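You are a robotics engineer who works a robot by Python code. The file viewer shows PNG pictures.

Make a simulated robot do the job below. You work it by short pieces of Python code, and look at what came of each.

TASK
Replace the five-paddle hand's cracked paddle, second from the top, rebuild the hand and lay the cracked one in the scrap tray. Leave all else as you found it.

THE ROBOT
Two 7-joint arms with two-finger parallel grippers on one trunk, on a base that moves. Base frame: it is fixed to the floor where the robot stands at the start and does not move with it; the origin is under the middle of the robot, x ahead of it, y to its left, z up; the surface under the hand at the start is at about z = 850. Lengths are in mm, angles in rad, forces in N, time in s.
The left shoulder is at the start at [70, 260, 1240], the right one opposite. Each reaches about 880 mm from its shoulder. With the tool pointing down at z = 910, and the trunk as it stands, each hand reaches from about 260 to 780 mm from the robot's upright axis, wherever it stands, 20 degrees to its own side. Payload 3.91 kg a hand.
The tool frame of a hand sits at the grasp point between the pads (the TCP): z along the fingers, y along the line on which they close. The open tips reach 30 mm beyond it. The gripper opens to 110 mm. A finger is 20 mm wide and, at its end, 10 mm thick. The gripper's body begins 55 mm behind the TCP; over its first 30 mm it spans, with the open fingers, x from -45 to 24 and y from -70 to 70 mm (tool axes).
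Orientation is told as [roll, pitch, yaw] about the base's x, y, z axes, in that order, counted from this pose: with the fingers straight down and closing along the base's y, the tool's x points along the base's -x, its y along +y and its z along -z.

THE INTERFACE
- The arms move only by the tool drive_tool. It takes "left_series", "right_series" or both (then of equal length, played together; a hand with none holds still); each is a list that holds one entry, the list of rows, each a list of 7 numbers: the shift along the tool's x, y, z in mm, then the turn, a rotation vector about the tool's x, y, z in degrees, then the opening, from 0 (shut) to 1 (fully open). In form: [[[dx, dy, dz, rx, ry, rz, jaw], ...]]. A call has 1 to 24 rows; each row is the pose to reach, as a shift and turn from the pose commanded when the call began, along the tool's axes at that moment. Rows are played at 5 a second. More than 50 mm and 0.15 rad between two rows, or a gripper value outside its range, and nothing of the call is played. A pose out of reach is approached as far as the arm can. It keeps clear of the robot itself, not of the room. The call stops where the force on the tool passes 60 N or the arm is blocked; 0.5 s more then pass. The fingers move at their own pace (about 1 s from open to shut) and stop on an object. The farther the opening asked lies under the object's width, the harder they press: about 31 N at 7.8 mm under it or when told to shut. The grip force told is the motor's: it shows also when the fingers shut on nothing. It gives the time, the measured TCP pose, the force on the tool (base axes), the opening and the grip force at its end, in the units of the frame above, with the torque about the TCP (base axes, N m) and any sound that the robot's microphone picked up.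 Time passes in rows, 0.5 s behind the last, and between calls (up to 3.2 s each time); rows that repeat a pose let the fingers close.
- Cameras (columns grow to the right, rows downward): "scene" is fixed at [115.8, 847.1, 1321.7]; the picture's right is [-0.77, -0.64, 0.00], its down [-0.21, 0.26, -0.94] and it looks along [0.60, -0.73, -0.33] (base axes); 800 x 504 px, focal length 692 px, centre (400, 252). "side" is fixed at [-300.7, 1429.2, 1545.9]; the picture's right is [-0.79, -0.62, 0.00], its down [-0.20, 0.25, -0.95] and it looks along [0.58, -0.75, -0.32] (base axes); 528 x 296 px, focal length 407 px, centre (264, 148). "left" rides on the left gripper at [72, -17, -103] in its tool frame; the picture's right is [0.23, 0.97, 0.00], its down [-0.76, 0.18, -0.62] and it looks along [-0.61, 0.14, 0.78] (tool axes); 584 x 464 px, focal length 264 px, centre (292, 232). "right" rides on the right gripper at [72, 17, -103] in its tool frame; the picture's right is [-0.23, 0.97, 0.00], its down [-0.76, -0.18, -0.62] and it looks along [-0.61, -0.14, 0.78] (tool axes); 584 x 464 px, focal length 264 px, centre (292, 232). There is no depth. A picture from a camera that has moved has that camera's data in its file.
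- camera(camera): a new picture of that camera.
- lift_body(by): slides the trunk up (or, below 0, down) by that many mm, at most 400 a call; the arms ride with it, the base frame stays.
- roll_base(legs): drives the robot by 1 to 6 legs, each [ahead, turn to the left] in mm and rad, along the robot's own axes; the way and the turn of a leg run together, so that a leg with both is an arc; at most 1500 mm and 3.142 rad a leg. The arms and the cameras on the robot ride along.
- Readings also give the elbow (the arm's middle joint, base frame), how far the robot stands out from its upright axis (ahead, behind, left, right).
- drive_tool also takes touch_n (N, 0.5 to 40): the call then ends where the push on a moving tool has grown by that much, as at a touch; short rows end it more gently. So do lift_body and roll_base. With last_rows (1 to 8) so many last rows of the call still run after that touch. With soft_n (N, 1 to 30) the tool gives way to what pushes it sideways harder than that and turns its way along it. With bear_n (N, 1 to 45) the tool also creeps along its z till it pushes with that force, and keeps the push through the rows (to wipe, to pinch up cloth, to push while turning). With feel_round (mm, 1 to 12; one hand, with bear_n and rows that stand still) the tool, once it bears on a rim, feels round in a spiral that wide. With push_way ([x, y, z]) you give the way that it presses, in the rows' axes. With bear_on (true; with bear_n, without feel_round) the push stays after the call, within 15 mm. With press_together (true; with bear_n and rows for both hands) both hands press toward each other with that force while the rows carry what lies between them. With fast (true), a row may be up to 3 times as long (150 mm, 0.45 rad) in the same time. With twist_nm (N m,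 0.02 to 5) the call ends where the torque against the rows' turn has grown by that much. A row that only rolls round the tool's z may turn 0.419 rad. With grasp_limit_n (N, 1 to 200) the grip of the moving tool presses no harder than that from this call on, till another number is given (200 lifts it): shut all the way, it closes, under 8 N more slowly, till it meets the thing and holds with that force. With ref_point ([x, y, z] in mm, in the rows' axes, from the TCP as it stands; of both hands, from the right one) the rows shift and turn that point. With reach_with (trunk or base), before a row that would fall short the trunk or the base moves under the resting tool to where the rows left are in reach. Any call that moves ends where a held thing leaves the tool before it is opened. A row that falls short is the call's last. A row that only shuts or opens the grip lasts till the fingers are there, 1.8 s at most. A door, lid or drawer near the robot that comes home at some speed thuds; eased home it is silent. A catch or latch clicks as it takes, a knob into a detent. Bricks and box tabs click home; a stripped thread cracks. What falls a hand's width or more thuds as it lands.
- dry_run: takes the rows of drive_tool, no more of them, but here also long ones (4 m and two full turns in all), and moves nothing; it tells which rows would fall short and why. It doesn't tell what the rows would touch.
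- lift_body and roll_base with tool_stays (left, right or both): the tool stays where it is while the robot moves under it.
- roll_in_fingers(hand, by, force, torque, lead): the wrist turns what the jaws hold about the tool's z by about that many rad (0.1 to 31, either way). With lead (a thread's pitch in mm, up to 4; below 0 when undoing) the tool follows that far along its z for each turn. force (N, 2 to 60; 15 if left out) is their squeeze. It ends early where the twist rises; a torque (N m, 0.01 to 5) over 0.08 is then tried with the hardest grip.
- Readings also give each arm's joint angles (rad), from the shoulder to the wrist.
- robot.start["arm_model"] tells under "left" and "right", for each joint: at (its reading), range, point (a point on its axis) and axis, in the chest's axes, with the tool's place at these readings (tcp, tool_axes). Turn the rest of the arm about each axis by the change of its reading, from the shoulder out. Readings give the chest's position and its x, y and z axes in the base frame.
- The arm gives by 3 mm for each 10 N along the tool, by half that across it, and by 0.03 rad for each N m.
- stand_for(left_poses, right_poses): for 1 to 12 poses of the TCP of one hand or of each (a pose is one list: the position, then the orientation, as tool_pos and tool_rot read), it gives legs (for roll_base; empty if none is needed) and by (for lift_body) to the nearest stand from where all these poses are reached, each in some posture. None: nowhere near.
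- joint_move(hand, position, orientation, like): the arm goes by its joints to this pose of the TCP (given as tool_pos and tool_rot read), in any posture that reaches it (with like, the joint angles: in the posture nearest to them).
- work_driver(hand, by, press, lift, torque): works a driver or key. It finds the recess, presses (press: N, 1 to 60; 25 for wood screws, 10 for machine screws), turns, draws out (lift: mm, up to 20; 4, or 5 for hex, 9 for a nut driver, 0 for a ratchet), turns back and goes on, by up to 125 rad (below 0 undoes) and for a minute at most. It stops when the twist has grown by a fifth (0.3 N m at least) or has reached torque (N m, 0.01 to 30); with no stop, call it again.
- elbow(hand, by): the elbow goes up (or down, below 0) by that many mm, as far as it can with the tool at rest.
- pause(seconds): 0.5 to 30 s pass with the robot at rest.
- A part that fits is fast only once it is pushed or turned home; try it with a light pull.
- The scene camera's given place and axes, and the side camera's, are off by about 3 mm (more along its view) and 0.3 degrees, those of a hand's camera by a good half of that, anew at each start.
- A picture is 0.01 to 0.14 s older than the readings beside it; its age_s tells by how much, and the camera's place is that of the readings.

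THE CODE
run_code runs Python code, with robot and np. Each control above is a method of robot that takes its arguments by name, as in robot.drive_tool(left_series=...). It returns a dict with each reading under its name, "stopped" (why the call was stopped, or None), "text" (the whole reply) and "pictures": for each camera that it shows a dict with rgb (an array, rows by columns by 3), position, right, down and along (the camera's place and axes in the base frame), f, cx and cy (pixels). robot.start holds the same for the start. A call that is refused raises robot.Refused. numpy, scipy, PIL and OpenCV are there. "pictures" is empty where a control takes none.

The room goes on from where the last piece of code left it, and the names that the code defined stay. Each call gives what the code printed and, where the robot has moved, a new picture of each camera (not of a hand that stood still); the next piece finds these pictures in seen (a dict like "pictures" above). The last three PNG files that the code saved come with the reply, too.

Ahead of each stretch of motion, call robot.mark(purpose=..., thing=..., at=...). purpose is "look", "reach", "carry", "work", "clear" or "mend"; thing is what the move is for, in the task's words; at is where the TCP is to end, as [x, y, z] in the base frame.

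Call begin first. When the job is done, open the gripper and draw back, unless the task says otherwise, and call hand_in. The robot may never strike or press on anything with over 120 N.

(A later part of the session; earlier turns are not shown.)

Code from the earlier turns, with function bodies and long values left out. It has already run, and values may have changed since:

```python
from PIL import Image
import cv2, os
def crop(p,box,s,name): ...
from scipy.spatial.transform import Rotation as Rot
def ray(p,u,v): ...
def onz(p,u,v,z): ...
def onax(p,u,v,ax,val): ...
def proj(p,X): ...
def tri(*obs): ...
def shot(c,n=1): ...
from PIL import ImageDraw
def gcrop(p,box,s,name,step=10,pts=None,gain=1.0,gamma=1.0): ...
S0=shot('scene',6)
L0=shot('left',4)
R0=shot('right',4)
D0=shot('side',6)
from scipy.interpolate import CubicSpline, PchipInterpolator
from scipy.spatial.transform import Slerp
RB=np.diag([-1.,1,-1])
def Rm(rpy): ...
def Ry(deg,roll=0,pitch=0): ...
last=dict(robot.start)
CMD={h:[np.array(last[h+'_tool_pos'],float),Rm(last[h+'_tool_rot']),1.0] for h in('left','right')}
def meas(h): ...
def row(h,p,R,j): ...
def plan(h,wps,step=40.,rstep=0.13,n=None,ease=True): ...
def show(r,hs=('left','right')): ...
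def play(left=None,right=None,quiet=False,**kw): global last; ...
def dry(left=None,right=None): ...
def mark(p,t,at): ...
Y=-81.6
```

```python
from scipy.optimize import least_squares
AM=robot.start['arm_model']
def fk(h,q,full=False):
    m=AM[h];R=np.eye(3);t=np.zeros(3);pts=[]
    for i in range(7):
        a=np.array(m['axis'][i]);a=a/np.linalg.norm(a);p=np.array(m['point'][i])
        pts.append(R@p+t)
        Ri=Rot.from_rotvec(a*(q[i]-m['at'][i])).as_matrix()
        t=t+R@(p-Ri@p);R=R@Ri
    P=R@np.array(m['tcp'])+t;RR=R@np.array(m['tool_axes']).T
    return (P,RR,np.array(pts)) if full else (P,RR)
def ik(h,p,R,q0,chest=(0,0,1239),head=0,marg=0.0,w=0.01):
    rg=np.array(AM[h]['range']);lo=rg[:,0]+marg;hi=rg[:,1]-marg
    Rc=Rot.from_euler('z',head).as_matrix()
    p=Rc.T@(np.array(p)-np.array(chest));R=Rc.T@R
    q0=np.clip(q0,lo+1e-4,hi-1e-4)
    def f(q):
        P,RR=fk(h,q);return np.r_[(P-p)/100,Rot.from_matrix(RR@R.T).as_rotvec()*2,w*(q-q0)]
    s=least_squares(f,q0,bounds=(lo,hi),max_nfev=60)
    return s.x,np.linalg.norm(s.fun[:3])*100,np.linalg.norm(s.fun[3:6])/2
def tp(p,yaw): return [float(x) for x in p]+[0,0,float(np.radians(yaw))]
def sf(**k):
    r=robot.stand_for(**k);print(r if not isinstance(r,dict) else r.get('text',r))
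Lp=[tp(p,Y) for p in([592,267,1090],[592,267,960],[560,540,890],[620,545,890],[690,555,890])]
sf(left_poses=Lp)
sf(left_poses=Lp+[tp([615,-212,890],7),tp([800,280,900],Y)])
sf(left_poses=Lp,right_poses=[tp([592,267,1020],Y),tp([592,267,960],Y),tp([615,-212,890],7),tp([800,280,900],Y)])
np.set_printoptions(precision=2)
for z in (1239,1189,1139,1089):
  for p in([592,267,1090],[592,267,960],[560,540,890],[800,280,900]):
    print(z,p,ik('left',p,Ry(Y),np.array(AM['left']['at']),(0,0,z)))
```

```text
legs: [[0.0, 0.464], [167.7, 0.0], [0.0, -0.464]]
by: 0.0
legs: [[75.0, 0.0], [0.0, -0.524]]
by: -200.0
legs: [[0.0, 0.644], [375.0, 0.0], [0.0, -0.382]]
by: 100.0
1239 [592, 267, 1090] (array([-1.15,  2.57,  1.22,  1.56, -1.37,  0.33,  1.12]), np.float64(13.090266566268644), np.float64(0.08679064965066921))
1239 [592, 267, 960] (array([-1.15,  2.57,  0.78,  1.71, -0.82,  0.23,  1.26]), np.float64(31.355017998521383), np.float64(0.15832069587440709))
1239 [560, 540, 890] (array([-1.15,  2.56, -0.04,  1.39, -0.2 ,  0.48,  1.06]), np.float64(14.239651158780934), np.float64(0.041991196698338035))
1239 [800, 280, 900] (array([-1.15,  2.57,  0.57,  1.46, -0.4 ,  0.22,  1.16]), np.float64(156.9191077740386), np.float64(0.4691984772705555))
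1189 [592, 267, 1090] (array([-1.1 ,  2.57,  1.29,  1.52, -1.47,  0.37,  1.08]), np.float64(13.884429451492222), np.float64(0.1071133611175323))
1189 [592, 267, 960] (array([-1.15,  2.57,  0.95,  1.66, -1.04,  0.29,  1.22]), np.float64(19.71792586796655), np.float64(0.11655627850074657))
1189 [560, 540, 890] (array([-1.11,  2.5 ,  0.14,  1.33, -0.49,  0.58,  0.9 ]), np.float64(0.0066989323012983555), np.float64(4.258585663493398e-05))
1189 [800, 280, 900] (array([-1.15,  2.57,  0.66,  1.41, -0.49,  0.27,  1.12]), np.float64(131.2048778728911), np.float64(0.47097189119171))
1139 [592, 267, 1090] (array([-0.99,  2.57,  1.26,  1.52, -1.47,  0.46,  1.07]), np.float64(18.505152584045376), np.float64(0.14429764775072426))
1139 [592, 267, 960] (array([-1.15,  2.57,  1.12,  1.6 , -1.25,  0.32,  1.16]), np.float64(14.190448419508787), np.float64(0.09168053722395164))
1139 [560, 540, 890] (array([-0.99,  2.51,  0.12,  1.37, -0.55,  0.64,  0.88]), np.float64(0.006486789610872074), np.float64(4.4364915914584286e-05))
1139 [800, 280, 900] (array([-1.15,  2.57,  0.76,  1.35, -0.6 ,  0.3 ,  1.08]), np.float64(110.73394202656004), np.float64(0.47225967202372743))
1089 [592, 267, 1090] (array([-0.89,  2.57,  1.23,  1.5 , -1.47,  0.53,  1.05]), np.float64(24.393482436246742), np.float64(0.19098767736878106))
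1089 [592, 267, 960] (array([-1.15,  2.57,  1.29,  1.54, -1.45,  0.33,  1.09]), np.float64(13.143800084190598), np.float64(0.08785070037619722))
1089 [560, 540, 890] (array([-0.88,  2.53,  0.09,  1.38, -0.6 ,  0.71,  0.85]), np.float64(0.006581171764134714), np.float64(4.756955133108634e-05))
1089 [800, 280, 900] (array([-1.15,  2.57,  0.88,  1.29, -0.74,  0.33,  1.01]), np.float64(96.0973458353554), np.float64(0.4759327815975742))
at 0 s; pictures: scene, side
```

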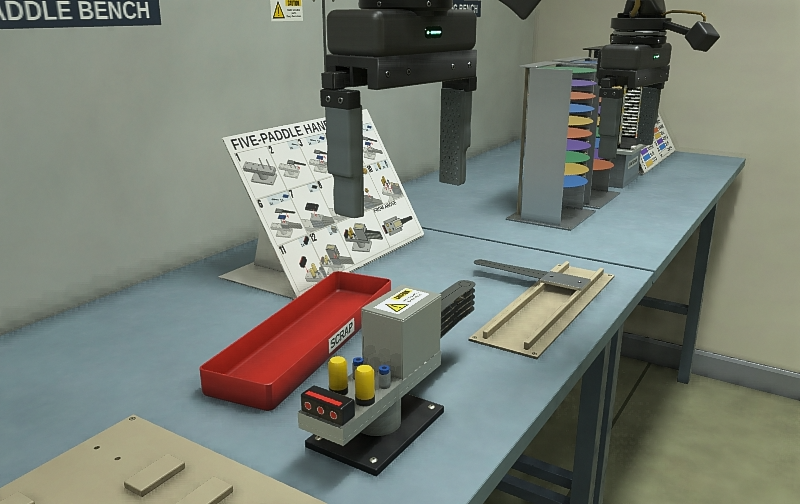

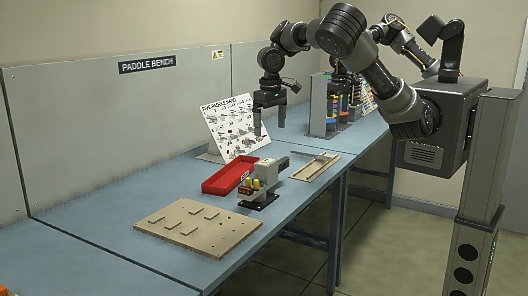

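```python
rng=np.random.default_rng(0)
def margin(h,q):
    rg=np.array(AM[h]['range']);return np.minimum(q-rg[:,0],rg[:,1]-q)
def best(h,p,R,chest=(0,0,1239),head=0,seed=None,N=1):
    rg=np.array(AM[h]['range']);mid=rg.mean(1);half=(rg[:,1]-rg[:,0])/2
    Rc=Rot.from_euler('z',head).as_matrix();pp=Rc.T@(np.array(p)-np.array(chest));RR_=Rc.T@R
    out=[]
    for k in range(N):
        q0=np.array(seed,float) if (seed is not None and k==0) else rng.uniform(rg[:,0],rg[:,1])
        def f(q):
            P,RR=fk(h,q);return np.r_[(P-pp)/10,Rot.from_matrix(RR@RR_.T).as_rotvec()*20,0.15*((q-mid)/half)**3]
        s=least_squares(f,np.clip(q0,rg[:,0]+1e-3,rg[:,1]-1e-3),bounds=(rg[:,0],rg[:,1]),max_nfev=80)
        out.append((round(np.linalg.norm(s.fun[:6])*10,1),round(margin(h,s.x).min(),2),s.x,fk(h,s.x,True)[2][3]))
    out.sort(key=lambda o:(o[0]>1,-o[1],o[0]))
    return out
for o in best('left',[592,267,960],Ry(Y),N=8): print(o)
print()
for o in best('right',[592,267,960],Ry(Y),N=4): print(o)
```

```text
(np.float64(0.0), np.float64(0.33), array([ 1.82,  0.46, -2.14,  1.46, -1.14,  0.27,  1.15]), array([414.1 , 403.53,  70.9 ]))
(np.float64(44.6), np.float64(0.0), array([-1.15,  2.57,  0.78,  1.71, -0.82,  0.23,  1.26]), array([379.56, 447.66, 113.94]))
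(np.float64(61.4), np.float64(0.0), array([ 0.61,  0.01,  0.01,  1.62,  0.  , -2.01, -1.44]), array([ 312.32,  263.17, -292.04]))
(np.float64(75.2), np.float64(0.0), array([ 1.35,  0.18, -2.57,  0.03,  1.47,  2.01,  3.  ]), array([ 430.81,  309.41, -106.68]))
(np.float64(75.6), np.float64(0.0), array([ 1.35, -0.15,  2.57,  0.03, -1.47,  2.01,  0.39]), array([ 432.08,  220.73, -106.68]))
(np.float64(75.6), np.float64(0.0), array([ 1.35, -0.15,  2.57,  0.03, -1.47,  2.01,  0.39]), array([ 432.08,  220.73, -106.68]))
(np.float64(75.6), np.float64(0.0), array([ 1.35, -0.15,  2.57,  0.03, -1.47,  2.01,  0.39]), array([ 432.08,  220.73, -106.68]))
(np.float64(224.0), np.float64(0.0), array([ 1.89, -0.06, -2.57,  2.47, -1.47, -0.9 , -3.  ]), array([436.06, 219.82,  91.91]))

(np.float64(99.8), np.float64(0.0), array([ 1.56, -0.4 , -1.7 ,  0.81, -1.09,  0.04, -2.05]), array([406.11, -84.23,  -7.6 ]))
(np.float64(169.8), np.float64(0.0), array([ 1.44, -0.4 ,  2.57,  0.03,  1.27,  0.48, -0.02]), array([ 418.46, -128.09,  -71.56]))
(np.float64(491.3), np.float64(0.0), array([ 2.97,  2.57,  2.39,  2.38, -0.1 , -0.67,  2.6 ]), array([  35.03, -448.68, -327.92]))
(np.float64(997.9), np.float64(0.0), array([-1.15,  2.57,  2.57,  0.03,  0.76, -2.01,  0.  ]), array([ 357.57, -452.36,  156.57]))
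at 0 s; pictures: none, as the robot has not moved
```

```python
import time
t0=time.time()
qL=np.array([1.82,0.46,-2.14,1.46,-1.14,0.27,1.15]);qLo=np.array(AM['left']['at']);qR=np.array([1.8,0.0,-1.8,1.4,-1.1,0.2,-1.6])
LP=[([592,267,1090],Y),([592,267,975],Y),([560,530,890],Y),([620,545,890],Y)]
RP=[([592,267,1040],Y),([592,267,970],Y),([615,-212,890],7),([835,215,890],Y+8)]
for (L,th) in [(150,.3),(200,.3),(200,.45),(250,.3),(250,.45),(150,.5)]:
  c=2*L/th*np.sin(th/2);bx,by=c*np.cos(th/2),c*np.sin(th/2)
  for z in (1239,):
    ch=(bx,by,z)
    f=lambda h,PP,s:[tuple(map(float,best(h,p,Ry(y),ch,th,s)[0][:2])) for p,y in PP]
    print(L,th,z,'\n  L',f('left',LP,qL),'\n  Lodd',f('left',LP,qLo),'\n  R',f('right',RP,qR))
print(time.time()-t0)
```

```text
150 0.3 1239 
  L [(0.0, 0.38), (0.0, 0.39), (0.0, 0.33), (0.0, 0.32)] 
  Lodd [(73.0, 0.0), (95.5, 0.0), (22.1, 0.0), (52.2, 0.0)] 
  R [(0.0, 0.08), (0.0, 0.07), (36.3, 0.0), (31.2, 0.0)]
200 0.3 1239 
  L [(0.0, 0.4), (0.0, 0.39), (0.0, 0.31), (0.0, 0.33)] 
  Lodd [(60.1, 0.0), (82.7, 0.0), (0.4, 0.0), (26.5, 0.0)] 
  R [(0.0, 0.09), (0.0, 0.07), (18.5, 0.0), (4.8, 0.0)]
200 0.45 1239 
  L [(0.0, 0.41), (0.0, 0.4), (0.0, 0.35), (0.0, 0.34)] 
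  Lodd [(113.2, 0.0), (138.0, 0.0), (51.4, 0.0), (81.3, 0.0)] 
  R [(0.0, 0.3), (0.0, 0.29), (25.3, 0.0), (0.0, 0.36)]
250 0.3 1239 
  L [(0.0, 0.28), (0.0, 0.3), (0.0, 0.3), (0.0, 0.32)] 
  Lodd [(51.0, 0.0), (74.2, 0.0), (0.0, 0.0), (3.8, 0.0)] 
  R [(0.0, 0.07), (0.0, 0.05), (17.2, 0.0), (0.0, 0.17)]
250 0.45 1239 
  L [(0.0, 0.43), (0.0, 0.41), (0.0, 0.34), (0.0, 0.35)] 
  Lodd [(101.7, 0.0), (126.5, 0.0), (30.8, 0.0), (56.6, 0.0)] 
  R [(0.0, 0.27), (0.0, 0.25), (40.8, 0.0), (0.0, 0.36)]
150 0.5 1239 
  L [(0.0, 0.32), (0.0, 0.31), (0.0, 0.35), (0.0, 0.32)] 
  Lodd [(147.0, 0.0), (173.0, 0.0), (94.6, 0.0), (129.1, 0.0)] 
  R [(0.0, 0.38), (0.0, 0.37), (36.4, 0.0), (0.1, 0.11)]
2.5707812309265137
at 0 s; pictures: none, as the robot has not moved
```

```python
for (L,th) in [(200,.45),(220,.4)]:
  c=2*L/th*np.sin(th/2);bx,by=c*np.cos(th/2),c*np.sin(th/2);print(bx,by)
  for z in (1239,1140):
    ch=(bx,by,z);print(L,th,z)
    for p,y in RP+[([598,-70,890],7)]:
        print('  ',p,y,best('right',p,Ry(y),ch,th,qR)[0])
        q=qR.copy();q[6]=1.2 if y<0 else 0
        print('  ',p,y+180,best('right',p,Ry(y+180),ch,th,q)[0])
```

```text
193.31801516054676 44.24573228769915
200 0.45 1239
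   [592, 267, 1040] -81.6 (np.float64(0.0), np.float64(0.3), array([ 2.03, -0.1 , -1.97,  1.72, -1.06,  0.39, -1.01]), array([ 409.42, -194.19,  156.4 ]))
   [592, 267, 1040] 98.4 (np.float64(0.0), np.float64(0.31), array([ 2.02, -0.1 , -1.96,  1.72, -1.08,  0.38,  2.13]), array([ 411.22, -195.62,  153.05]))
   [592, 267, 970] -81.6 (np.float64(0.0), np.float64(0.29), array([ 1.87, -0.12, -2.  ,  1.69, -1.08,  0.24, -1.04]), array([ 430.17, -188.75,   95.88]))
   [592, 267, 970] 98.4 (np.float64(0.0), np.float64(0.29), array([ 1.85, -0.11, -1.99,  1.69, -1.1 ,  0.23,  2.1 ]), array([ 431.34, -190.26,   92.51]))
   [615, -212, 890] 7 (np.float64(25.3), np.float64(0.0), array([ 1.41,  1.2 , -1.84,  2.51, -1.47, -0.37, -3.  ]), array([ 231.3 , -602.32,  -34.63]))
   [615, -212, 890] 187 (np.float64(0.0), np.float64(0.03), array([ 1.57,  1.33, -2.02,  2.48, -1.28, -0.35, -0.14]), array([ 185.57, -621.79,  -13.61]))
   [835, 215, 890] -73.6 (np.float64(0.0), np.float64(0.36), array([ 1.6 , -0.  , -2.18,  0.85, -1.11,  0.41, -2.03]), array([ 448.6 , -234.39,   -5.34]))
   [835, 215, 890] 106.4 (np.float64(0.0), np.float64(0.32), array([ 1.59,  0.  , -2.13,  0.83, -1.15,  0.38,  1.07]), array([ 448.54, -234.96,   -9.97]))
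   [598, -70, 890] 7 (np.float64(0.0), np.float64(0.02), array([ 1.67,  0.7 , -2.2 ,  2.5 , -1.15, -0.39, -2.7 ]), array([ 375.93, -484.71,   12.75]))
   [598, -70, 890] 187 (np.float64(0.0), np.float64(0.02), array([ 1.69,  0.69, -2.22,  2.5 , -1.13, -0.39,  0.44]), array([ 377.13, -482.81,   16.53]))
200 0.45 1140
   [592, 267, 1040] -81.6 (np.float64(0.0), np.float64(0.32), array([ 2.26, -0.08, -1.95,  1.69, -1.05,  0.63, -1.03]), array([ 367.09, -200.43,  228.5 ]))
   [592, 267, 1040] 98.4 (np.float64(0.0), np.float64(0.32), array([ 2.25, -0.08, -1.93,  1.68, -1.07,  0.62,  2.1 ]), array([ 369.54, -201.59,  225.58]))
   [592, 267, 970] -81.6 (np.float64(0.0), np.float64(0.31), array([ 2.1 , -0.09, -1.96,  1.72, -1.05,  0.46, -1.01]), array([ 398.39, -196.51,  179.26]))
   [592, 267, 970] 98.4 (np.float64(0.0), np.float64(0.31), array([ 2.09, -0.09, -1.95,  1.72, -1.07,  0.45,  2.13]), array([ 400.42, -197.88,  175.98]))
   [615, -212, 890] 7 (np.float64(43.6), np.float64(0.0), array([ 2.28,  1.09, -2.52,  2.51, -1.23,  0.05, -3.  ]), array([ 231.72, -587.18,  105.76]))
   [615, -212, 890] 187 (np.float64(23.7), np.float64(0.0), array([ 2.43,  1.3 , -2.57,  2.51, -1.3 ,  0.07, -0.14]), array([ 166.8 , -620.42,   71.83]))
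   [835, 215, 890] -73.6 (np.float64(0.0), np.float64(0.33), array([ 1.82,  0.02, -2.24,  1.01, -1.12,  0.56, -1.94]), array([ 441.51, -242.95,   75.6 ]))
   [835, 215, 890] 106.4 (np.float64(0.0), np.float64(0.32), array([ 1.81,  0.02, -2.21,  1.  , -1.15,  0.54,  1.18]), array([ 442.16, -243.81,   72.53]))
   [598, -70, 890] 7 (np.float64(22.6), np.float64(0.0), array([ 2.22,  0.55, -2.57,  2.51, -0.77, -0.02, -2.75]), array([ 348.41, -445.36,  179.87]))
   [598, -70, 890] 187 (np.float64(22.5), np.float64(0.0), array([ 2.22,  0.55, -2.57,  2.51, -0.77, -0.02,  0.39]), array([ 348.38, -445.41,  179.86]))
214.18008826975776 43.4164532984132
220 0.4 1239
   [592, 267, 1040] -81.6 (np.float64(0.0), np.float64(0.22), array([ 2.04, -0.18, -1.94,  1.71, -1.06,  0.4 , -0.99]), array([ 402.84, -165.54,  155.8 ]))
   [592, 267, 1040] 98.4 (np.float64(0.0), np.float64(0.23), array([ 2.03, -0.17, -1.93,  1.7 , -1.08,  0.39,  2.14]), array([ 404.85, -166.88,  152.27]))
   [592, 267, 970] -81.6 (np.float64(0.0), np.float64(0.21), array([ 1.86, -0.19, -1.98,  1.67, -1.08,  0.24, -1.02]), array([ 423.44, -159.16,   94.23]))
   [592, 267, 970] 98.4 (np.float64(0.0), np.float64(0.21), array([ 1.85, -0.19, -1.96,  1.67, -1.1 ,  0.23,  2.11]), array([ 424.75, -160.59,   90.78]))
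   [615, -212, 890] 7 (np.float64(22.3), np.float64(0.0), array([ 1.52,  1.12, -2.01,  2.51, -1.38, -0.37, -3.  ]), array([ 260.52, -588.02,  -21.98]))
   [615, -212, 890] 187 (np.float64(0.3), np.float64(0.0), array([ 1.85,  1.16, -2.46,  2.51, -1.08, -0.41, -0.09]), array([ 239.33, -599.29,   24.49]))
   [835, 215, 890] -73.6 (np.float64(0.0), np.float64(0.34), array([ 1.6 , -0.07, -2.17,  0.87, -1.11,  0.4 , -2.  ]), array([ 446.12, -209.83,   -4.52]))
   [835, 215, 890] 106.4 (np.float64(0.0), np.float64(0.32), array([ 1.59, -0.06, -2.12,  0.85, -1.15,  0.37,  1.1 ]), array([ 446.13, -210.52,   -8.87]))
   [598, -70, 890] 7 (np.float64(0.0), np.float64(0.0), array([ 1.7 ,  0.57, -2.25,  2.51, -1.09, -0.41, -2.63]), array([ 401.55, -443.83,   22.07]))
   [598, -70, 890] 187 (np.float64(0.0), np.float64(0.0), array([ 1.69,  0.57, -2.24,  2.51, -1.1 , -0.41,  0.51]), array([ 401.19, -444.61,   21.01]))
220 0.4 1140
   [592, 267, 1040] -81.6 (np.float64(0.0), np.float64(0.25), array([ 2.27, -0.15, -1.91,  1.67, -1.04,  0.64, -1.01]), array([ 360.42, -174.26,  228.71]))
   [592, 267, 1040] 98.4 (np.float64(0.0), np.float64(0.25), array([ 2.25, -0.15, -1.89,  1.67, -1.06,  0.63,  2.12]), array([ 363.18, -175.33,  225.56]))
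   [592, 267, 970] -81.6 (np.float64(0.0), np.float64(0.23), array([ 2.11, -0.17, -1.93,  1.7 , -1.05,  0.47, -0.99]), array([ 391.83, -168.45,  178.98]))
   [592, 267, 970] 98.4 (np.float64(0.0), np.float64(0.24), array([ 2.09, -0.16, -1.91,  1.7 , -1.07,  0.46,  2.15]), array([ 394.09, -169.73,  175.5 ]))
   [615, -212, 890] 7 (np.float64(45.6), np.float64(0.0), array([ 2.27,  0.99, -2.56,  2.51, -1.13,  0.05, -3.  ]), array([ 257.6 , -566.55,  123.24]))
   [615, -212, 890] 187 (np.float64(31.1), np.float64(0.0), array([ 2.36,  1.19, -2.57,  2.51, -1.19,  0.07, -0.11]), array([ 198.71, -605.26,   92.95]))
   [835, 215, 890] -73.6 (np.float64(0.0), np.float64(0.35), array([ 1.83, -0.05, -2.22,  1.03, -1.11,  0.55, -1.91]), array([ 439.19, -218.28,   77.24]))
   [835, 215, 890] 106.4 (np.float64(0.0), np.float64(0.33), array([ 1.82, -0.04, -2.19,  1.02, -1.14,  0.53,  1.21]), array([ 439.88, -219.14,   74.35]))
   [598, -70, 890] 7 (np.float64(26.3), np.float64(0.0), array([ 2.22,  0.43, -2.57,  2.51, -0.69, -0.02, -2.71]), array([ 365.57, -402.89,  190.79]))
   [598, -70, 890] 187 (np.float64(26.2), np.float64(0.0), array([ 2.22,  0.43, -2.57,  2.51, -0.69, -0.02,  0.43]), array([ 365.55, -402.95,  190.78]))
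at 0 s; pictures: none, as the robot has not moved
```

```python
res=[];t0=time.time()
RP2=[([592,267,1030],Y),([592,267,970],Y),([615,-212,890],7),([598,-70,890],7),([835,215,895],Y)]
for bx in (130,170,210):
 for by in (80,130,180,230):
  for th in (.14,.28,.42):
   for z in (1239,1310):
    ch=(bx,by,z)
    for off in (0,180):
      ms=[]
      for p,y in RP2:
        q=qR.copy();q[6]=(-1.2 if y<0 else -2.7)+(np.pi if off else 0)
        o=best('right',p,Ry(y+off),ch,th,q)[0]; ms.append(o[1] if o[0]<1 else -o[0]/100)
        if ms[-1]<0.05:break
      res.append((min(ms),bx,by,th,z,off,np.array(ms)))
res.sort(key=lambda r:-r[0])
for r in res[:14]:print(r)
print()
for r in [r for r in res if r[5]==0][:10]:print(r)
print(time.time()-t0)
```

```text
(np.float64(0.34), 130, 230, 0.42, 1310, 180, array([0.38, 0.37, 0.61, 0.34, 0.34]))
(np.float64(0.32), 130, 180, 0.42, 1310, 180, array([0.38, 0.38, 0.45, 0.32, 0.33]))
(np.float64(0.32), 130, 230, 0.28, 1310, 180, array([0.39, 0.38, 0.36, 0.33, 0.32]))
(np.float64(0.32), 170, 180, 0.28, 1310, 180, array([0.39, 0.37, 0.35, 0.32, 0.33]))
(np.float64(0.32), 170, 230, 0.28, 1310, 180, array([0.4 , 0.38, 0.39, 0.32, 0.34]))
(np.float64(0.31), 210, 230, 0.14, 1310, 180, array([0.37, 0.35, 0.34, 0.31, 0.33]))
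(np.float64(0.27), 170, 230, 0.42, 1310, 180, array([0.29, 0.37, 0.53, 0.27, 0.36]))
(np.float64(0.26), 170, 230, 0.14, 1310, 180, array([0.39, 0.37, 0.34, 0.34, 0.26]))
(np.float64(0.24), 170, 80, 0.42, 1310, 180, array([0.36, 0.35, 0.31, 0.24, 0.34]))
(np.float64(0.24), 210, 180, 0.14, 1310, 180, array([0.25, 0.24, 0.33, 0.3 , 0.24]))
(np.float64(0.23), 170, 180, 0.42, 1310, 180, array([0.39, 0.38, 0.44, 0.23, 0.35]))
(np.float64(0.22), 130, 130, 0.42, 1310, 180, array([0.38, 0.37, 0.37, 0.33, 0.22]))
(np.float64(0.22), 170, 130, 0.42, 1310, 180, array([0.39, 0.37, 0.37, 0.22, 0.33]))
(np.float64(0.22), 210, 230, 0.28, 1310, 180, array([0.33, 0.38, 0.47, 0.22, 0.36]))

(np.float64(0.04), 170, 80, 0.14, 1239, 0, array([0.04]))
(np.float64(0.03), 130, 80, 0.14, 1239, 0, array([0.03]))
(np.float64(0.03), 170, 80, 0.14, 1310, 0, array([0.03]))
(np.float64(0.03), 210, 80, 0.14, 1239, 0, array([0.03]))
(np.float64(0.02), 130, 80, 0.14, 1310, 0, array([0.02]))
(np.float64(0.01), 210, 80, 0.14, 1310, 0, array([0.01]))
(np.float64(-0.322), 210, 80, 0.28, 1239, 0, array([ 0.18,  0.17, -0.32]))
(np.float64(-0.38), 210, 80, 0.42, 1239, 0, array([ 0.33,  0.31, -0.38]))
(np.float64(-0.428), 210, 80, 0.42, 1310, 0, array([ 0.31,  0.3 , -0.43]))
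(np.float64(-0.435), 170, 80, 0.42, 1239, 0, array([ 0.37,  0.36, -0.43]))
21.841087818145752
at 0 s; pictures: none, as the robot has not moved
```

```python
for L,th,z in [(190,.43,1310),(200,.45,1310),(190,.43,1290)]:
  ch=(L*np.cos(th),L*np.sin(th),z);print(L,th,z)
  for p,y in LP+[([545,660,920],Y),([620,545,1000],Y)]: print('  L',p,best('left',p,Ry(y),ch,th,qL)[0][:3])
  for p,y in RP2+[([620,40,1150],Y)]:
    q=qR.copy();q[6]=(-1.2 if y<0 else -2.7)+np.pi
    print('  R',p,best('right',p,Ry(y+180),ch,th,q)[0][:3])
ch=(173,79,1310);th=.43
qt=best('left',[592,267,1090],Ry(Y),ch,th,qL)[0][2]
Rc=Rot.from_euler('z',th).as_matrix()
for s in np.linspace(0,1,9):
    P_,R_,pts=fk('left',qLo+(qt-qLo)*s,True);print(Rc@P_+ch,(Rc@R_)[:,2],Rc@pts[3]+ch)
```

```text
190 0.43 1310
  L [592, 267, 1090] (np.float64(0.0), np.float64(0.36), array([ 1.99, -0.05, -1.99,  1.77, -1.06,  0.32,  1.53]))
  L [592, 267, 975] (np.float64(0.0), np.float64(0.34), array([ 1.7 , -0.07, -2.03,  1.66, -1.1 ,  0.09,  1.44]))
  L [560, 530, 890] (np.float64(0.0), np.float64(0.37), array([ 1.48,  0.49, -2.  ,  1.51, -1.09, -0.05,  0.74]))
  L [620, 545, 890] (np.float64(0.0), np.float64(0.36), array([ 1.46,  0.35, -1.99,  1.17, -1.11,  0.08,  0.58]))
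  L [545, 660, 920] (np.float64(0.0), np.float64(0.34), array([ 1.53,  0.65, -2.  ,  1.29, -1.12,  0.09,  0.39]))
  L [620, 545, 1000] (np.float64(0.0), np.float64(0.34), array([ 1.74,  0.38, -2.11,  1.38, -1.13,  0.24,  0.73]))
  R [592, 267, 1030] (np.float64(0.0), np.float64(0.37), array([ 1.84, -0.04, -2.01,  1.75, -1.09,  0.18,  2.05]))
  R [592, 267, 970] (np.float64(0.0), np.float64(0.36), array([ 1.68, -0.04, -2.02,  1.68, -1.11,  0.07,  1.99]))
  R [615, -212, 890] (np.float64(0.0), np.float64(0.3), array([ 1.03,  1.37, -1.64,  2.21, -1.12, -0.43, -0.52]))
  R [598, -70, 890] (np.float64(0.0), np.float64(0.23), array([ 1.39,  0.86, -2.07,  2.28, -1.14, -0.49,  0.08]))
  R [835, 215, 895] (np.float64(0.0), np.float64(0.36), array([ 1.43, -0.02, -2.15,  0.6 , -1.11,  0.38,  1.04]))
  R [620, 40, 1150] (np.float64(0.0), np.float64(0.14), array([ 2.23,  0.57, -2.05,  2.37, -1.12,  0.31,  2.02]))
200 0.45 1310
  L [592, 267, 1090] (np.float64(0.0), np.float64(0.32), array([ 1.99, -0.08, -1.98,  1.77, -1.06,  0.32,  1.54]))
  L [592, 267, 975] (np.float64(0.0), np.float64(0.3), array([ 1.7 , -0.1 , -2.02,  1.67, -1.1 ,  0.08,  1.45]))
  L [560, 530, 890] (np.float64(0.0), np.float64(0.37), array([ 1.48,  0.47, -2.  ,  1.53, -1.09, -0.06,  0.76]))
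  L [620, 545, 890] (np.float64(0.0), np.float64(0.36), array([ 1.47,  0.33, -2.  ,  1.2 , -1.11,  0.07,  0.6 ]))
  L [545, 660, 920] (np.float64(0.0), np.float64(0.35), array([ 1.54,  0.63, -2.01,  1.33, -1.12,  0.08,  0.42]))
  L [620, 545, 1000] (np.float64(0.0), np.float64(0.34), array([ 1.74,  0.36, -2.11,  1.41, -1.12,  0.23,  0.75]))
  R [592, 267, 1030] (np.float64(0.0), np.float64(0.38), array([ 1.84, -0.  , -2.01,  1.82, -1.09,  0.16,  2.11]))
  R [592, 267, 970] (np.float64(0.0), np.float64(0.36), array([ 1.69, -0.01, -2.03,  1.75, -1.1 ,  0.04,  2.04]))
  R [615, -212, 890] (np.float64(0.0), np.float64(0.28), array([ 0.88,  1.43, -1.52,  2.24, -1.1 , -0.45, -0.55]))
  R [598, -70, 890] (np.float64(0.0), np.float64(0.19), array([ 1.37,  0.91, -2.07,  2.32, -1.14, -0.52,  0.08]))
  R [835, 215, 895] (np.float64(0.0), np.float64(0.33), array([ 1.44,  0.09, -2.03,  0.77, -1.14,  0.24,  1.07]))
  R [620, 40, 1150] (np.float64(0.0), np.float64(0.08), array([ 2.25,  0.61, -2.06,  2.43, -1.11,  0.3 ,  2.06]))
190 0.43 1290
  L [592, 267, 1090] (np.float64(0.0), np.float64(0.36), array([ 2.03, -0.04, -1.98,  1.77, -1.06,  0.37,  1.53]))
  L [592, 267, 975] (np.float64(0.0), np.float64(0.34), array([ 1.75, -0.06, -2.02,  1.69, -1.09,  0.13,  1.46]))
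  L [560, 530, 890] (np.float64(0.0), np.float64(0.37), array([ 1.53,  0.5 , -2.02,  1.55, -1.1 , -0.02,  0.77]))
  L [620, 545, 890] (np.float64(0.0), np.float64(0.36), array([ 1.51,  0.36, -2.02,  1.22, -1.11,  0.1 ,  0.61]))
  L [545, 660, 920] (np.float64(0.0), np.float64(0.33), array([ 1.59,  0.66, -2.03,  1.33, -1.13,  0.12,  0.42]))
  L [620, 545, 1000] (np.float64(0.0), np.float64(0.34), array([ 1.79,  0.38, -2.13,  1.41, -1.13,  0.27,  0.74]))
  R [592, 267, 1030] (np.float64(0.0), np.float64(0.37), array([ 1.88, -0.03, -2.  ,  1.77, -1.08,  0.23,  2.07]))
  R [592, 267, 970] (np.float64(0.0), np.float64(0.36), array([ 1.73, -0.04, -2.02,  1.7 , -1.1 ,  0.1 ,  2.02]))
  R [615, -212, 890] (np.float64(0.0), np.float64(0.25), array([ 1.14,  1.39, -1.7 ,  2.26, -1.18, -0.4 , -0.47]))
  R [598, -70, 890] (np.float64(0.0), np.float64(0.18), array([ 1.47,  0.86, -2.11,  2.33, -1.15, -0.45,  0.13]))
  R [835, 215, 895] (np.float64(0.0), np.float64(0.33), array([ 1.48,  0.  , -2.12,  0.67, -1.13,  0.36,  1.06]))
  R [620, 40, 1150] (np.float64(0.0), np.float64(0.15), array([ 2.28,  0.58, -2.03,  2.36, -1.12,  0.37,  2.02]))
[ 372.11  679.47 1290.5 ] [ 0.  0. -1.] [ 127.44  619.73 1571.5 ]
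[ 302.69  729.84 1244.62] [ 0.21 -0.15 -0.97] [  23.34  657.64 1497.29]
[ 297.07  723.65 1160.24] [ 0.37 -0.33 -0.87] [ -17.17  686.48 1387.58]
[ 359.75  665.94 1087.35] [ 0.44 -0.54 -0.72] [  17.01  706.24 1280.81]
[ 453.58  566.74 1058.24] [ 0.37 -0.71 -0.6 ] [ 112.87  711.32 1213.87]
[ 530.68  446.01 1067.58] [ 0.19 -0.78 -0.59] [ 238.9   692.9  1208.13]
[ 567.47  335.36 1084.9 ] [-0.   -0.7  -0.72] [ 357.31  643.25 1262.23]
[ 577.28  269.23 1088.19] [-0.09 -0.42 -0.9 ] [ 437.45  560.08 1354.14]
[ 592.  267. 1090.] [ 0. -0. -1.] [ 465.01  448.95 1450.57]
at 0 s; pictures: none, as the robot has not moved
```

```python
print('tower base',[onz(S0,u,v,850) for u,v in[(507,220),(570,231),(620,196)]]); o=onz(S0,520,218,850); print('tower top',onax(S0,522,67,1,o[1]))
mark('reach','cover of the five-paddle hand',[372,680,1290])
r=robot.lift_body(by=70); last=r; show(r)
r=robot.roll_base(legs=[[0,0.43],[190,0]]); last=r; show(r)
print(r['chest position'],r['chest axes'],r['robot x, y, heading'],r['stands out'])
for h in('left','right'): CMD[h]=[*meas(h),1.0]
```

```text
tower base [array([ 912.65, -507.77,  850.  ]), array([ 760.47, -524.63,  850.  ]), array([ 797.46, -885.22,  850.  ])]
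tower top [ 915.35 -541.36 1194.76]
t=1.4 stopped=None
 left pos [ 430.6  462.9 1289.2] rot(deg) [-0.06, -0.06, 0.0] F [-0.4  0.1  0.3] T [0.0, 0.01, 0.01] w 110.2 g 0.1
 right pos [ 456.3  -18.4 1249.4] rot(deg) [0.0, -0.11, 0.0] F [-0.1 -0.4  0.1] T [-0.01, -0.01, -0.03] w 110.1 g 0.0
t=4.8 stopped=None
 left pos [ 374.7  681.4 1288. ] rot(deg) [-0.17, 0.06, 24.58] F [0.3 0.4 0.5] T [0.02, 0.05, 0.01] w 110.2 g 0.0
 right pos [ 597.5  252.5 1247. ] rot(deg) [0.06, 0.23, 24.69] F [0.8 0.8 0.4] T [-0.02, 0.0, 0.01] w 110.1 g 0.1
[175.7, 80.3, 1309.8] [[0.9094, 0.4159, -0.0024], [-0.4159, 0.9094, -0.0005], [0.002, 0.0014, 1.0]] [169.5, 79.8, 0.424] [506.0, 284.0, 594.0, 325.0]
at 5 s; pictures: scene, right, left, side
```

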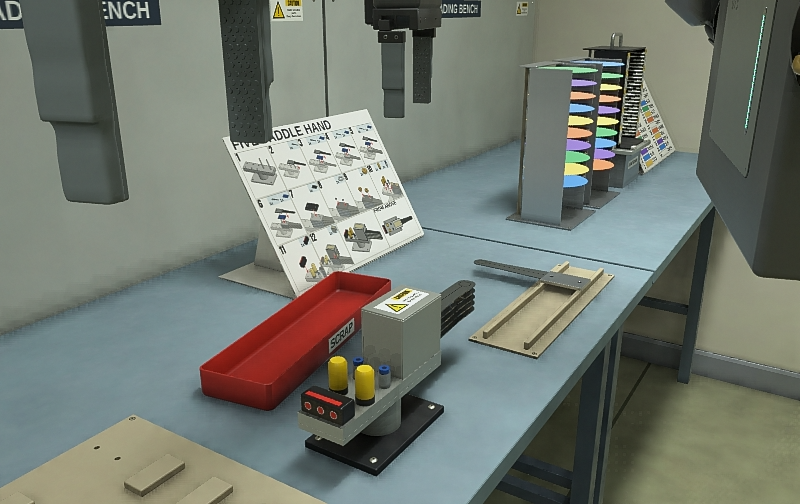

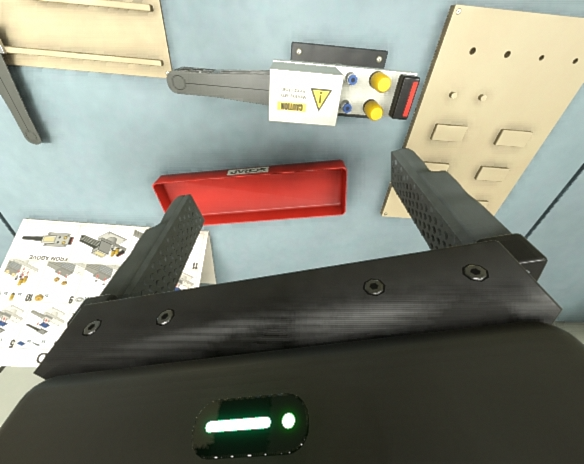

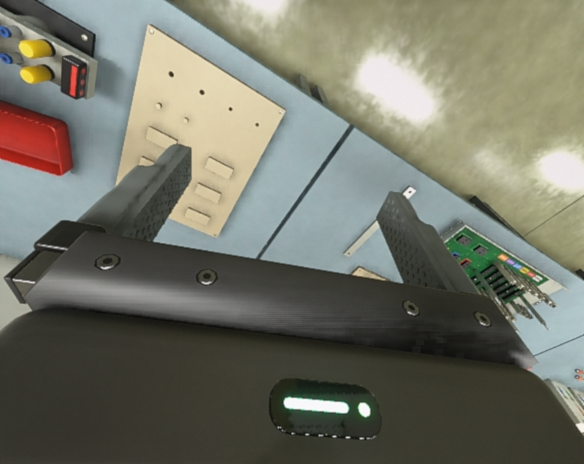

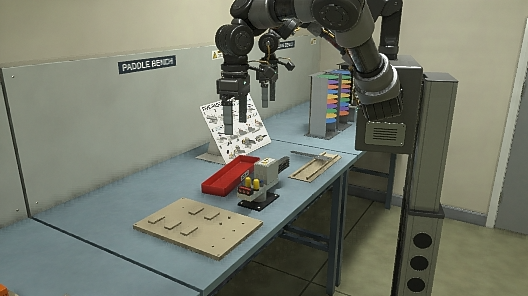

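```python
S1=shot('scene',12);R1=shot('right',8);L1=shot('left',4)
def rect(p,quad,W,H,name):
    M=cv2.getPerspectiveTransform(np.float32(quad),np.float32([[0,0],[W,0],[W,H],[0,H]]))
    Image.fromarray(cv2.warpPerspective(p['rgb'],M,(W,H),flags=cv2.INTER_LANCZOS4)).save(name)
rect(S1,[(222,137),(366.5,109),(424,235),(298,299)],1500,1050,'a.png')
im=Image.fromarray(R1['rgb']).crop((0,210,220,375)).rotate(180).resize((1320,990),Image.LANCZOS);im.save('b.png')
gcrop(R1,(160,30,430,135),5,'c.png')
```

```text
at 5 s; pictures: a.png, b.png, c.png
```

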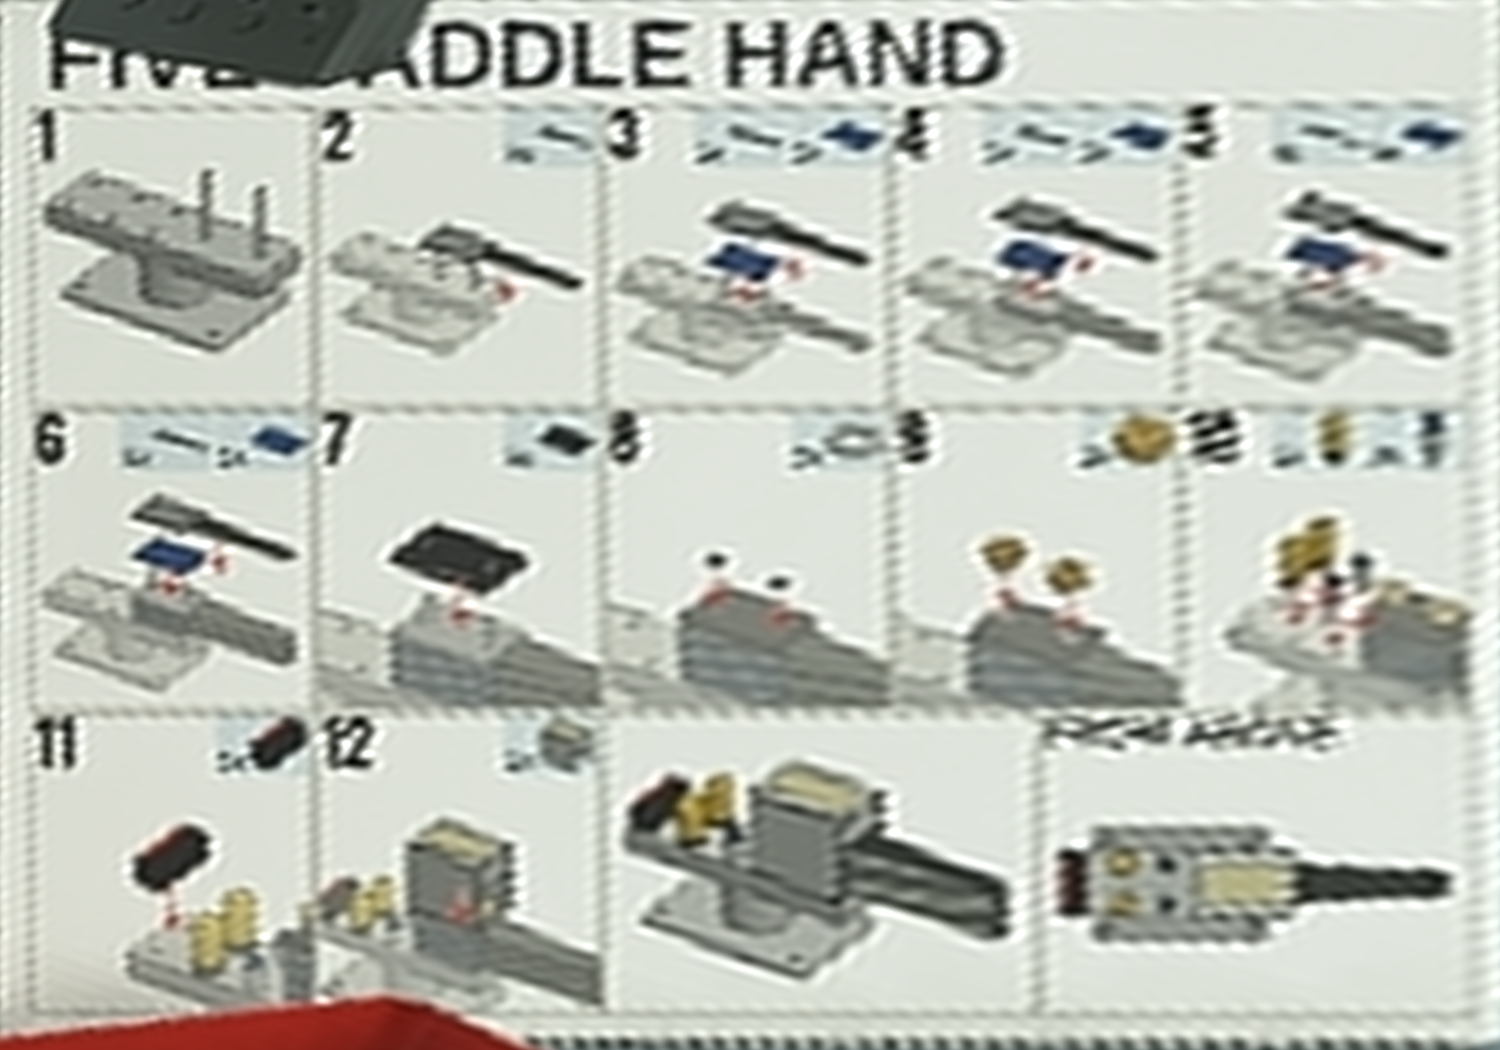

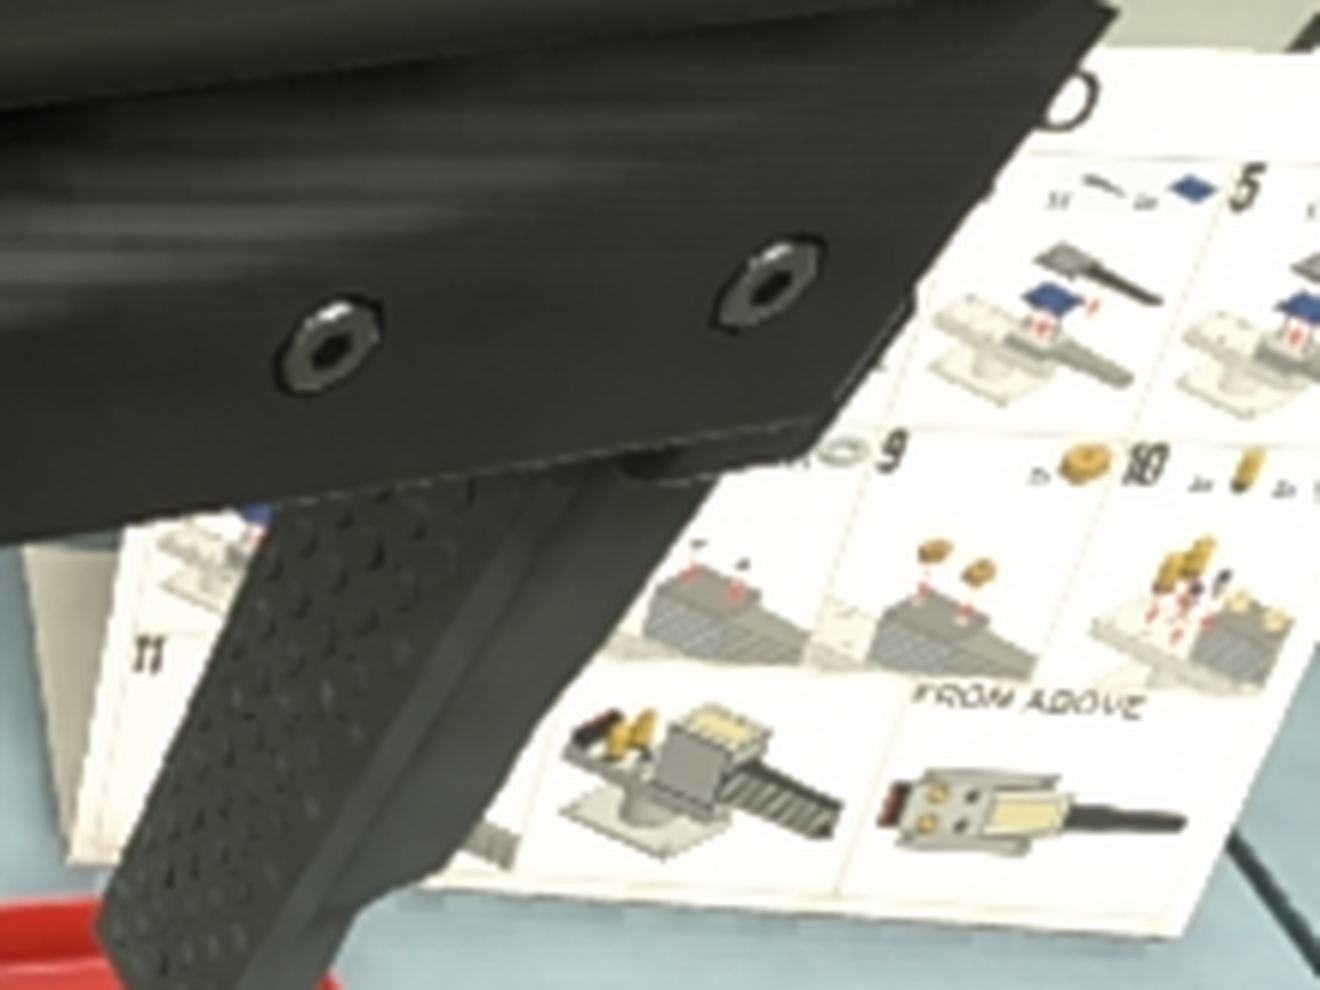

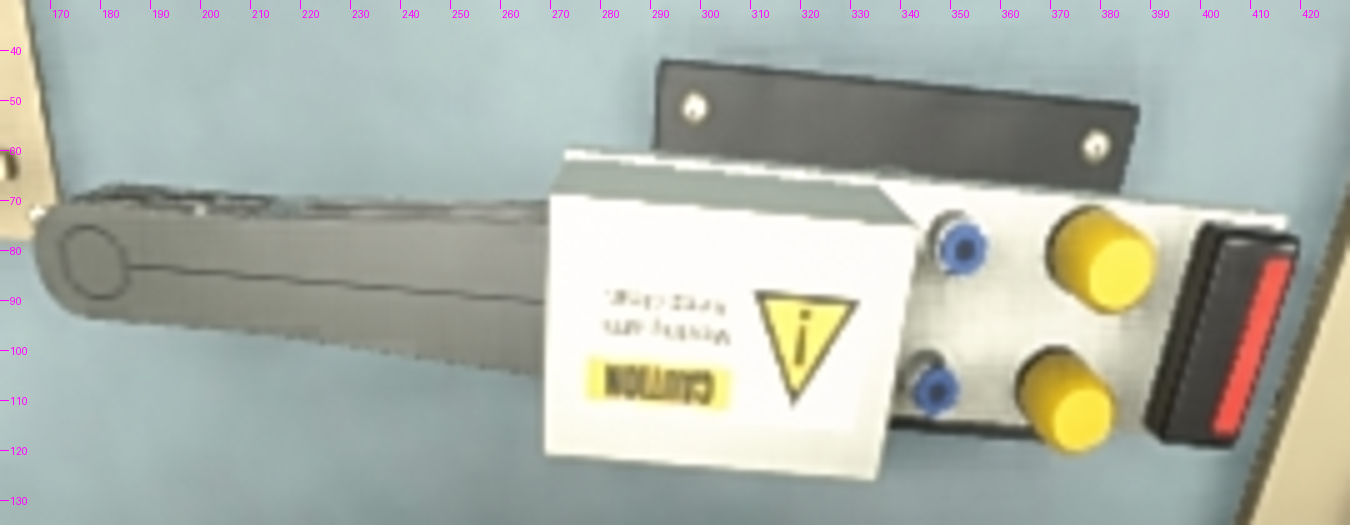

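```python
C=[tri((S1,*a),(R1,*b)) for a,b in [((441,294.7),(270,69)),((403,319.5),(343.5,75)),((362,308),(335.5,126)),((403.5,285),(269,120.5))]]
for c in C:print(c)
Cc=np.mean([c[0] for c in C],0);print(Cc)
CH=tuple(last['chest position']);TH=0.429
q=qR.copy();q[6]=1.8
o=best('right',[690,20,1190],Ry(98.2),CH,TH,q)[0];print(o)
Rc=Rot.from_euler('z',TH).as_matrix();q0=np.array(last['right_joint angles'])
for s in np.linspace(0,1,5):
    P_,R_,pts=fk('right',q0+(o[2]-q0)*s,True);print(Rc@P_+CH,(Rc@R_)[:,2],Rc@pts[3]+CH)
qRw=o[2]
qt=best('left',[Cc[0],Cc[1],1120],Ry(Y),CH,TH,qL)[0][2];print(qt)
```

```text
(array([571.8 , 221.09, 992.46]), array([1.62, 1.62]))
(array([560.73, 306.53, 993.7 ]), array([1.29, 1.29]))
(array([616.95, 313.86, 994.62]), array([2.25, 2.25]))
(array([627.06, 227.54, 993.34]), array([3.11, 3.11]))
[594.13 267.25 993.53]
(np.float64(0.0), np.float64(0.28), array([ 2.32,  0.65, -2.14,  2.15, -1.19,  0.45,  1.71]), array([ 313.32, -467.26,  205.16]))
[ 598.61  252.34 1249.26] [-0.  0. -1.] [ 614.85    4.35 1545.02]
[ 641.55  196.5  1242.5 ] [ 0.03 -0.   -1.  ] [ 634.22  -48.94 1546.03]
[ 671.5   137.05 1230.19] [ 0.03 -0.   -1.  ] [ 647.46 -104.03 1541.44]
[ 687.7    77.18 1212.47] [ 0.02 -0.01 -1.  ] [ 654.39 -159.59 1531.09]
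[ 690.   20. 1190.] [-0.  0. -1.] [ 654.99 -214.29 1514.96]
[ 2.06 -0.04 -1.98  1.78 -1.06  0.39  1.54]
at 5 s; pictures: none, as the robot has not moved
```

```python
def jm(h,p,yaw,like):
    global last
    r=robot.joint_move(hand=h,position=[float(x) for x in p],orientation=[0,0,float(np.radians(yaw))],like=[float(x) for x in like]);last=r
    CMD[h]=[np.array(p,float),Ry(yaw),CMD[h][2]];show(r,[h]);print(r[h+'_joint angles'],r['chest position'])
mark('reach','top paddle',[690,20,1190])
jm('right',[690,20,1190],98.2,qRw)
Y=-82.3
mark('reach','cover',[594,267,1120])
jm('left',[594,267,1120],Y,qt)
```

```text
t=10.3 stopped=None
 right pos [ 690.1   20.4 1191.1] rot(deg) [0.34, 0.11, 98.15] F [ 0.1  0.2 -0.8] T [0.0, -0.02, -0.04] w 110.1 g 0.0
[2.309, 0.646, -2.124, 2.142, -1.201, 0.445, 1.702] [172.9, 80.6, 1310.4]
t=15.6 stopped=None
 left pos [ 594.1  266.3 1119.8] rot(deg) [0.06, 0.17, -82.33] F [-0.3  0.7  0.6] T [-0.01, 0.01, 0.01] w 110.2 g 0.0
[2.03, -0.035, -1.948, 1.763, -1.101, 0.375, 1.504] [173.2, 78.0, 1312.1]
at 16 s; pictures: scene, right, left, side
```

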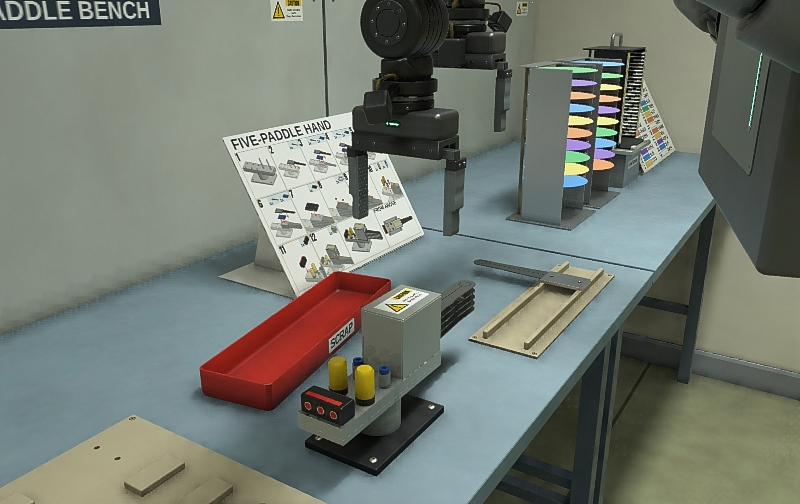

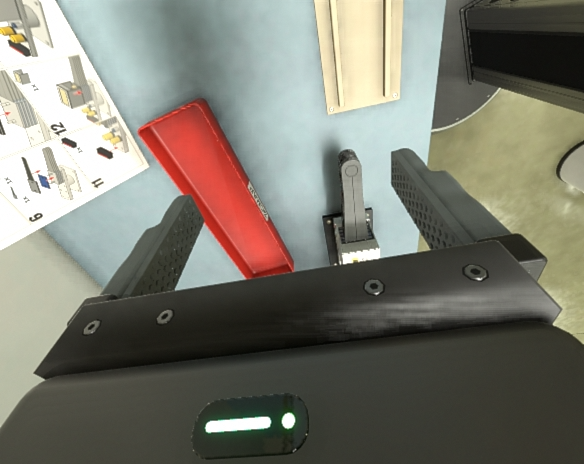

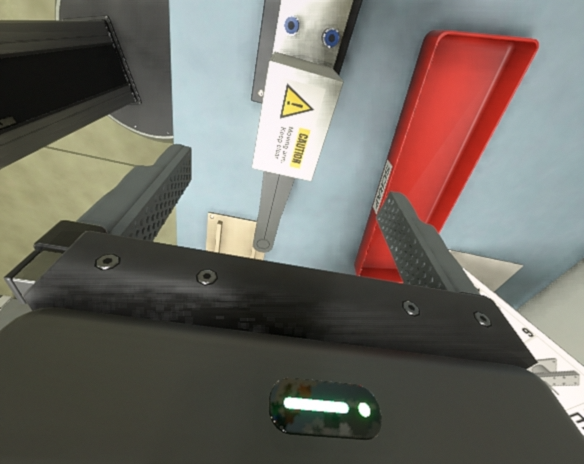

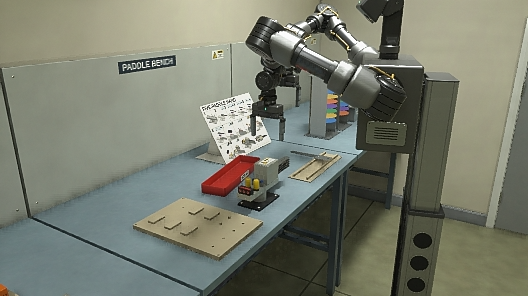

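```python
L2=shot('left',6);R2=shot('right',4);S2=shot('scene',4)
def camR(p): return np.array([p['right'],p['down'],p['along']]).T
for nm,p,pos,R in [('L0',L0,robot.start['left_tool_pos'],Rm(robot.start['left_tool_rot'])),('L2',L2,last['left_tool_pos'],Rm(last['left_tool_rot'])),('L2cmd',L2,CMD['left'][0],CMD['left'][1]),('R0',R0,robot.start['right_tool_pos'],Rm(robot.start['right_tool_rot'])),('R2',R2,last['right_tool_pos'],Rm(last['right_tool_rot'])),('R2cmd',R2,CMD['right'][0],CMD['right'][1])]:
    print(nm,R.T@(p['position']-np.array(pos)),np.round(R.T@camR(p),4).T.tolist())
print(L2['position'],seen['left']['position'],shot('left')['position'])
def ortho(p,c,z,half,s,name,yaw=0,grid=10,pts=None,gamma=1.0,ret=False):
    """view from above; picture's up = direction yaw (deg) from base x; labels: a along up, b to the left, from c"""
    ha,hb=(half,half) if np.isscalar(half) else half
    ea=np.array([np.cos(np.radians(yaw)),np.sin(np.radians(yaw)),0]);eb=np.array([-ea[1],ea[0],0])
    H,W=int(2*ha*s),int(2*hb*s)
    A=ha-(np.arange(H)+.5)/s;B=hb-(np.arange(W)+.5)/s
    X=np.array([c[0],c[1],z])+A[:,None,None]*ea+B[None,:,None]*eb
    uv=proj(p,X.reshape(-1,3)).reshape(H,W,2).astype(np.float32)-.5
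    im=cv2.remap(p['rgb'],uv[...,0],uv[...,1],cv2.INTER_CUBIC)
    if gamma!=1: im=(255*(im/255.)**gamma).astype(np.uint8)
    if ret: return im
    im=Image.fromarray(im);d=ImageDraw.Draw(im,'RGBA')
    for a in range(-int(ha//grid)*grid,int(ha)+1,grid):
        y=(ha-a)*s;d.line([(0,y),(W,y)],fill=(255,0,255,110 if a==0 else 45));d.text((2,y-10),str(a),fill=(255,0,255))
    for b in range(-int(hb//grid)*grid,int(hb)+1,grid):
        x=(hb-b)*s;d.line([(x,0),(x,H)],fill=(255,0,255,110 if b==0 else 45));d.text((x+2,2),str(b),fill=(255,0,255))
    if pts is not None:
        for q in np.atleast_2d(pts):
            v=np.array([q[0]-c[0],q[1]-c[1],0]);x=(hb-v@eb)*s;y=(ha-v@ea)*s
            d.line([(x-6,y),(x+6,y)],fill=(0,255,0));d.line([(x,y-6),(x,y+6)],fill=(0,255,0))
    if name: im.save(name)
    return im
def side(*ims,name='a.png'):
    W=sum(i.width for i in ims);H=max(i.height for i in ims);o=Image.new('RGB',(W,H));x=0
    for i in ims:o.paste(i,(x,0));x+=i.width
    o.save(name)
side(*[ortho(p,(594,267),993.5,(60,40),6,None,Y) for p in (L2,R1,S1)])
gcrop(L2,(230,0,380,260),5,'b.png')
```

```text
L0 [  71.5   -18.   -101.95] [[0.2268, 0.9739, -0.0004], [-0.7617, 0.1773, -0.6231], [-0.6068, 0.1417, 0.7822]]
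L2 [  73.62  -16.06 -102.3 ] [[0.2273, 0.9738, -0.0015], [-0.7618, 0.1768, -0.6233], [-0.6067, 0.1429, 0.782]]
L2cmd [  72.61  -16.12 -102.3 ] [[0.2267, 0.974, -0.0032], [-0.7637, 0.1758, -0.6212], [-0.6045, 0.1433, 0.7837]]
R0 [  72.49   17.8  -103.95] [[-0.2275, 0.9738, 0.0003], [-0.7626, -0.178, -0.6218], [-0.6054, -0.1416, 0.7832]]
R2 [  72.17   15.82 -103.06] [[-0.2263, 0.974, 0.0035], [-0.7613, -0.1746, -0.6245], [-0.6076, -0.1439, 0.781]]
R2cmd [  72.91   14.95 -103.1 ] [[-0.2253, 0.9742, -0.0019], [-0.7628, -0.1775, -0.6219], [-0.6062, -0.1386, 0.7831]]
[ 568.3  336.8 1222.3] [ 568.3  336.8 1222.3] [ 568.3  336.8 1222.3]
at 16 s; pictures: a.png, b.png
```

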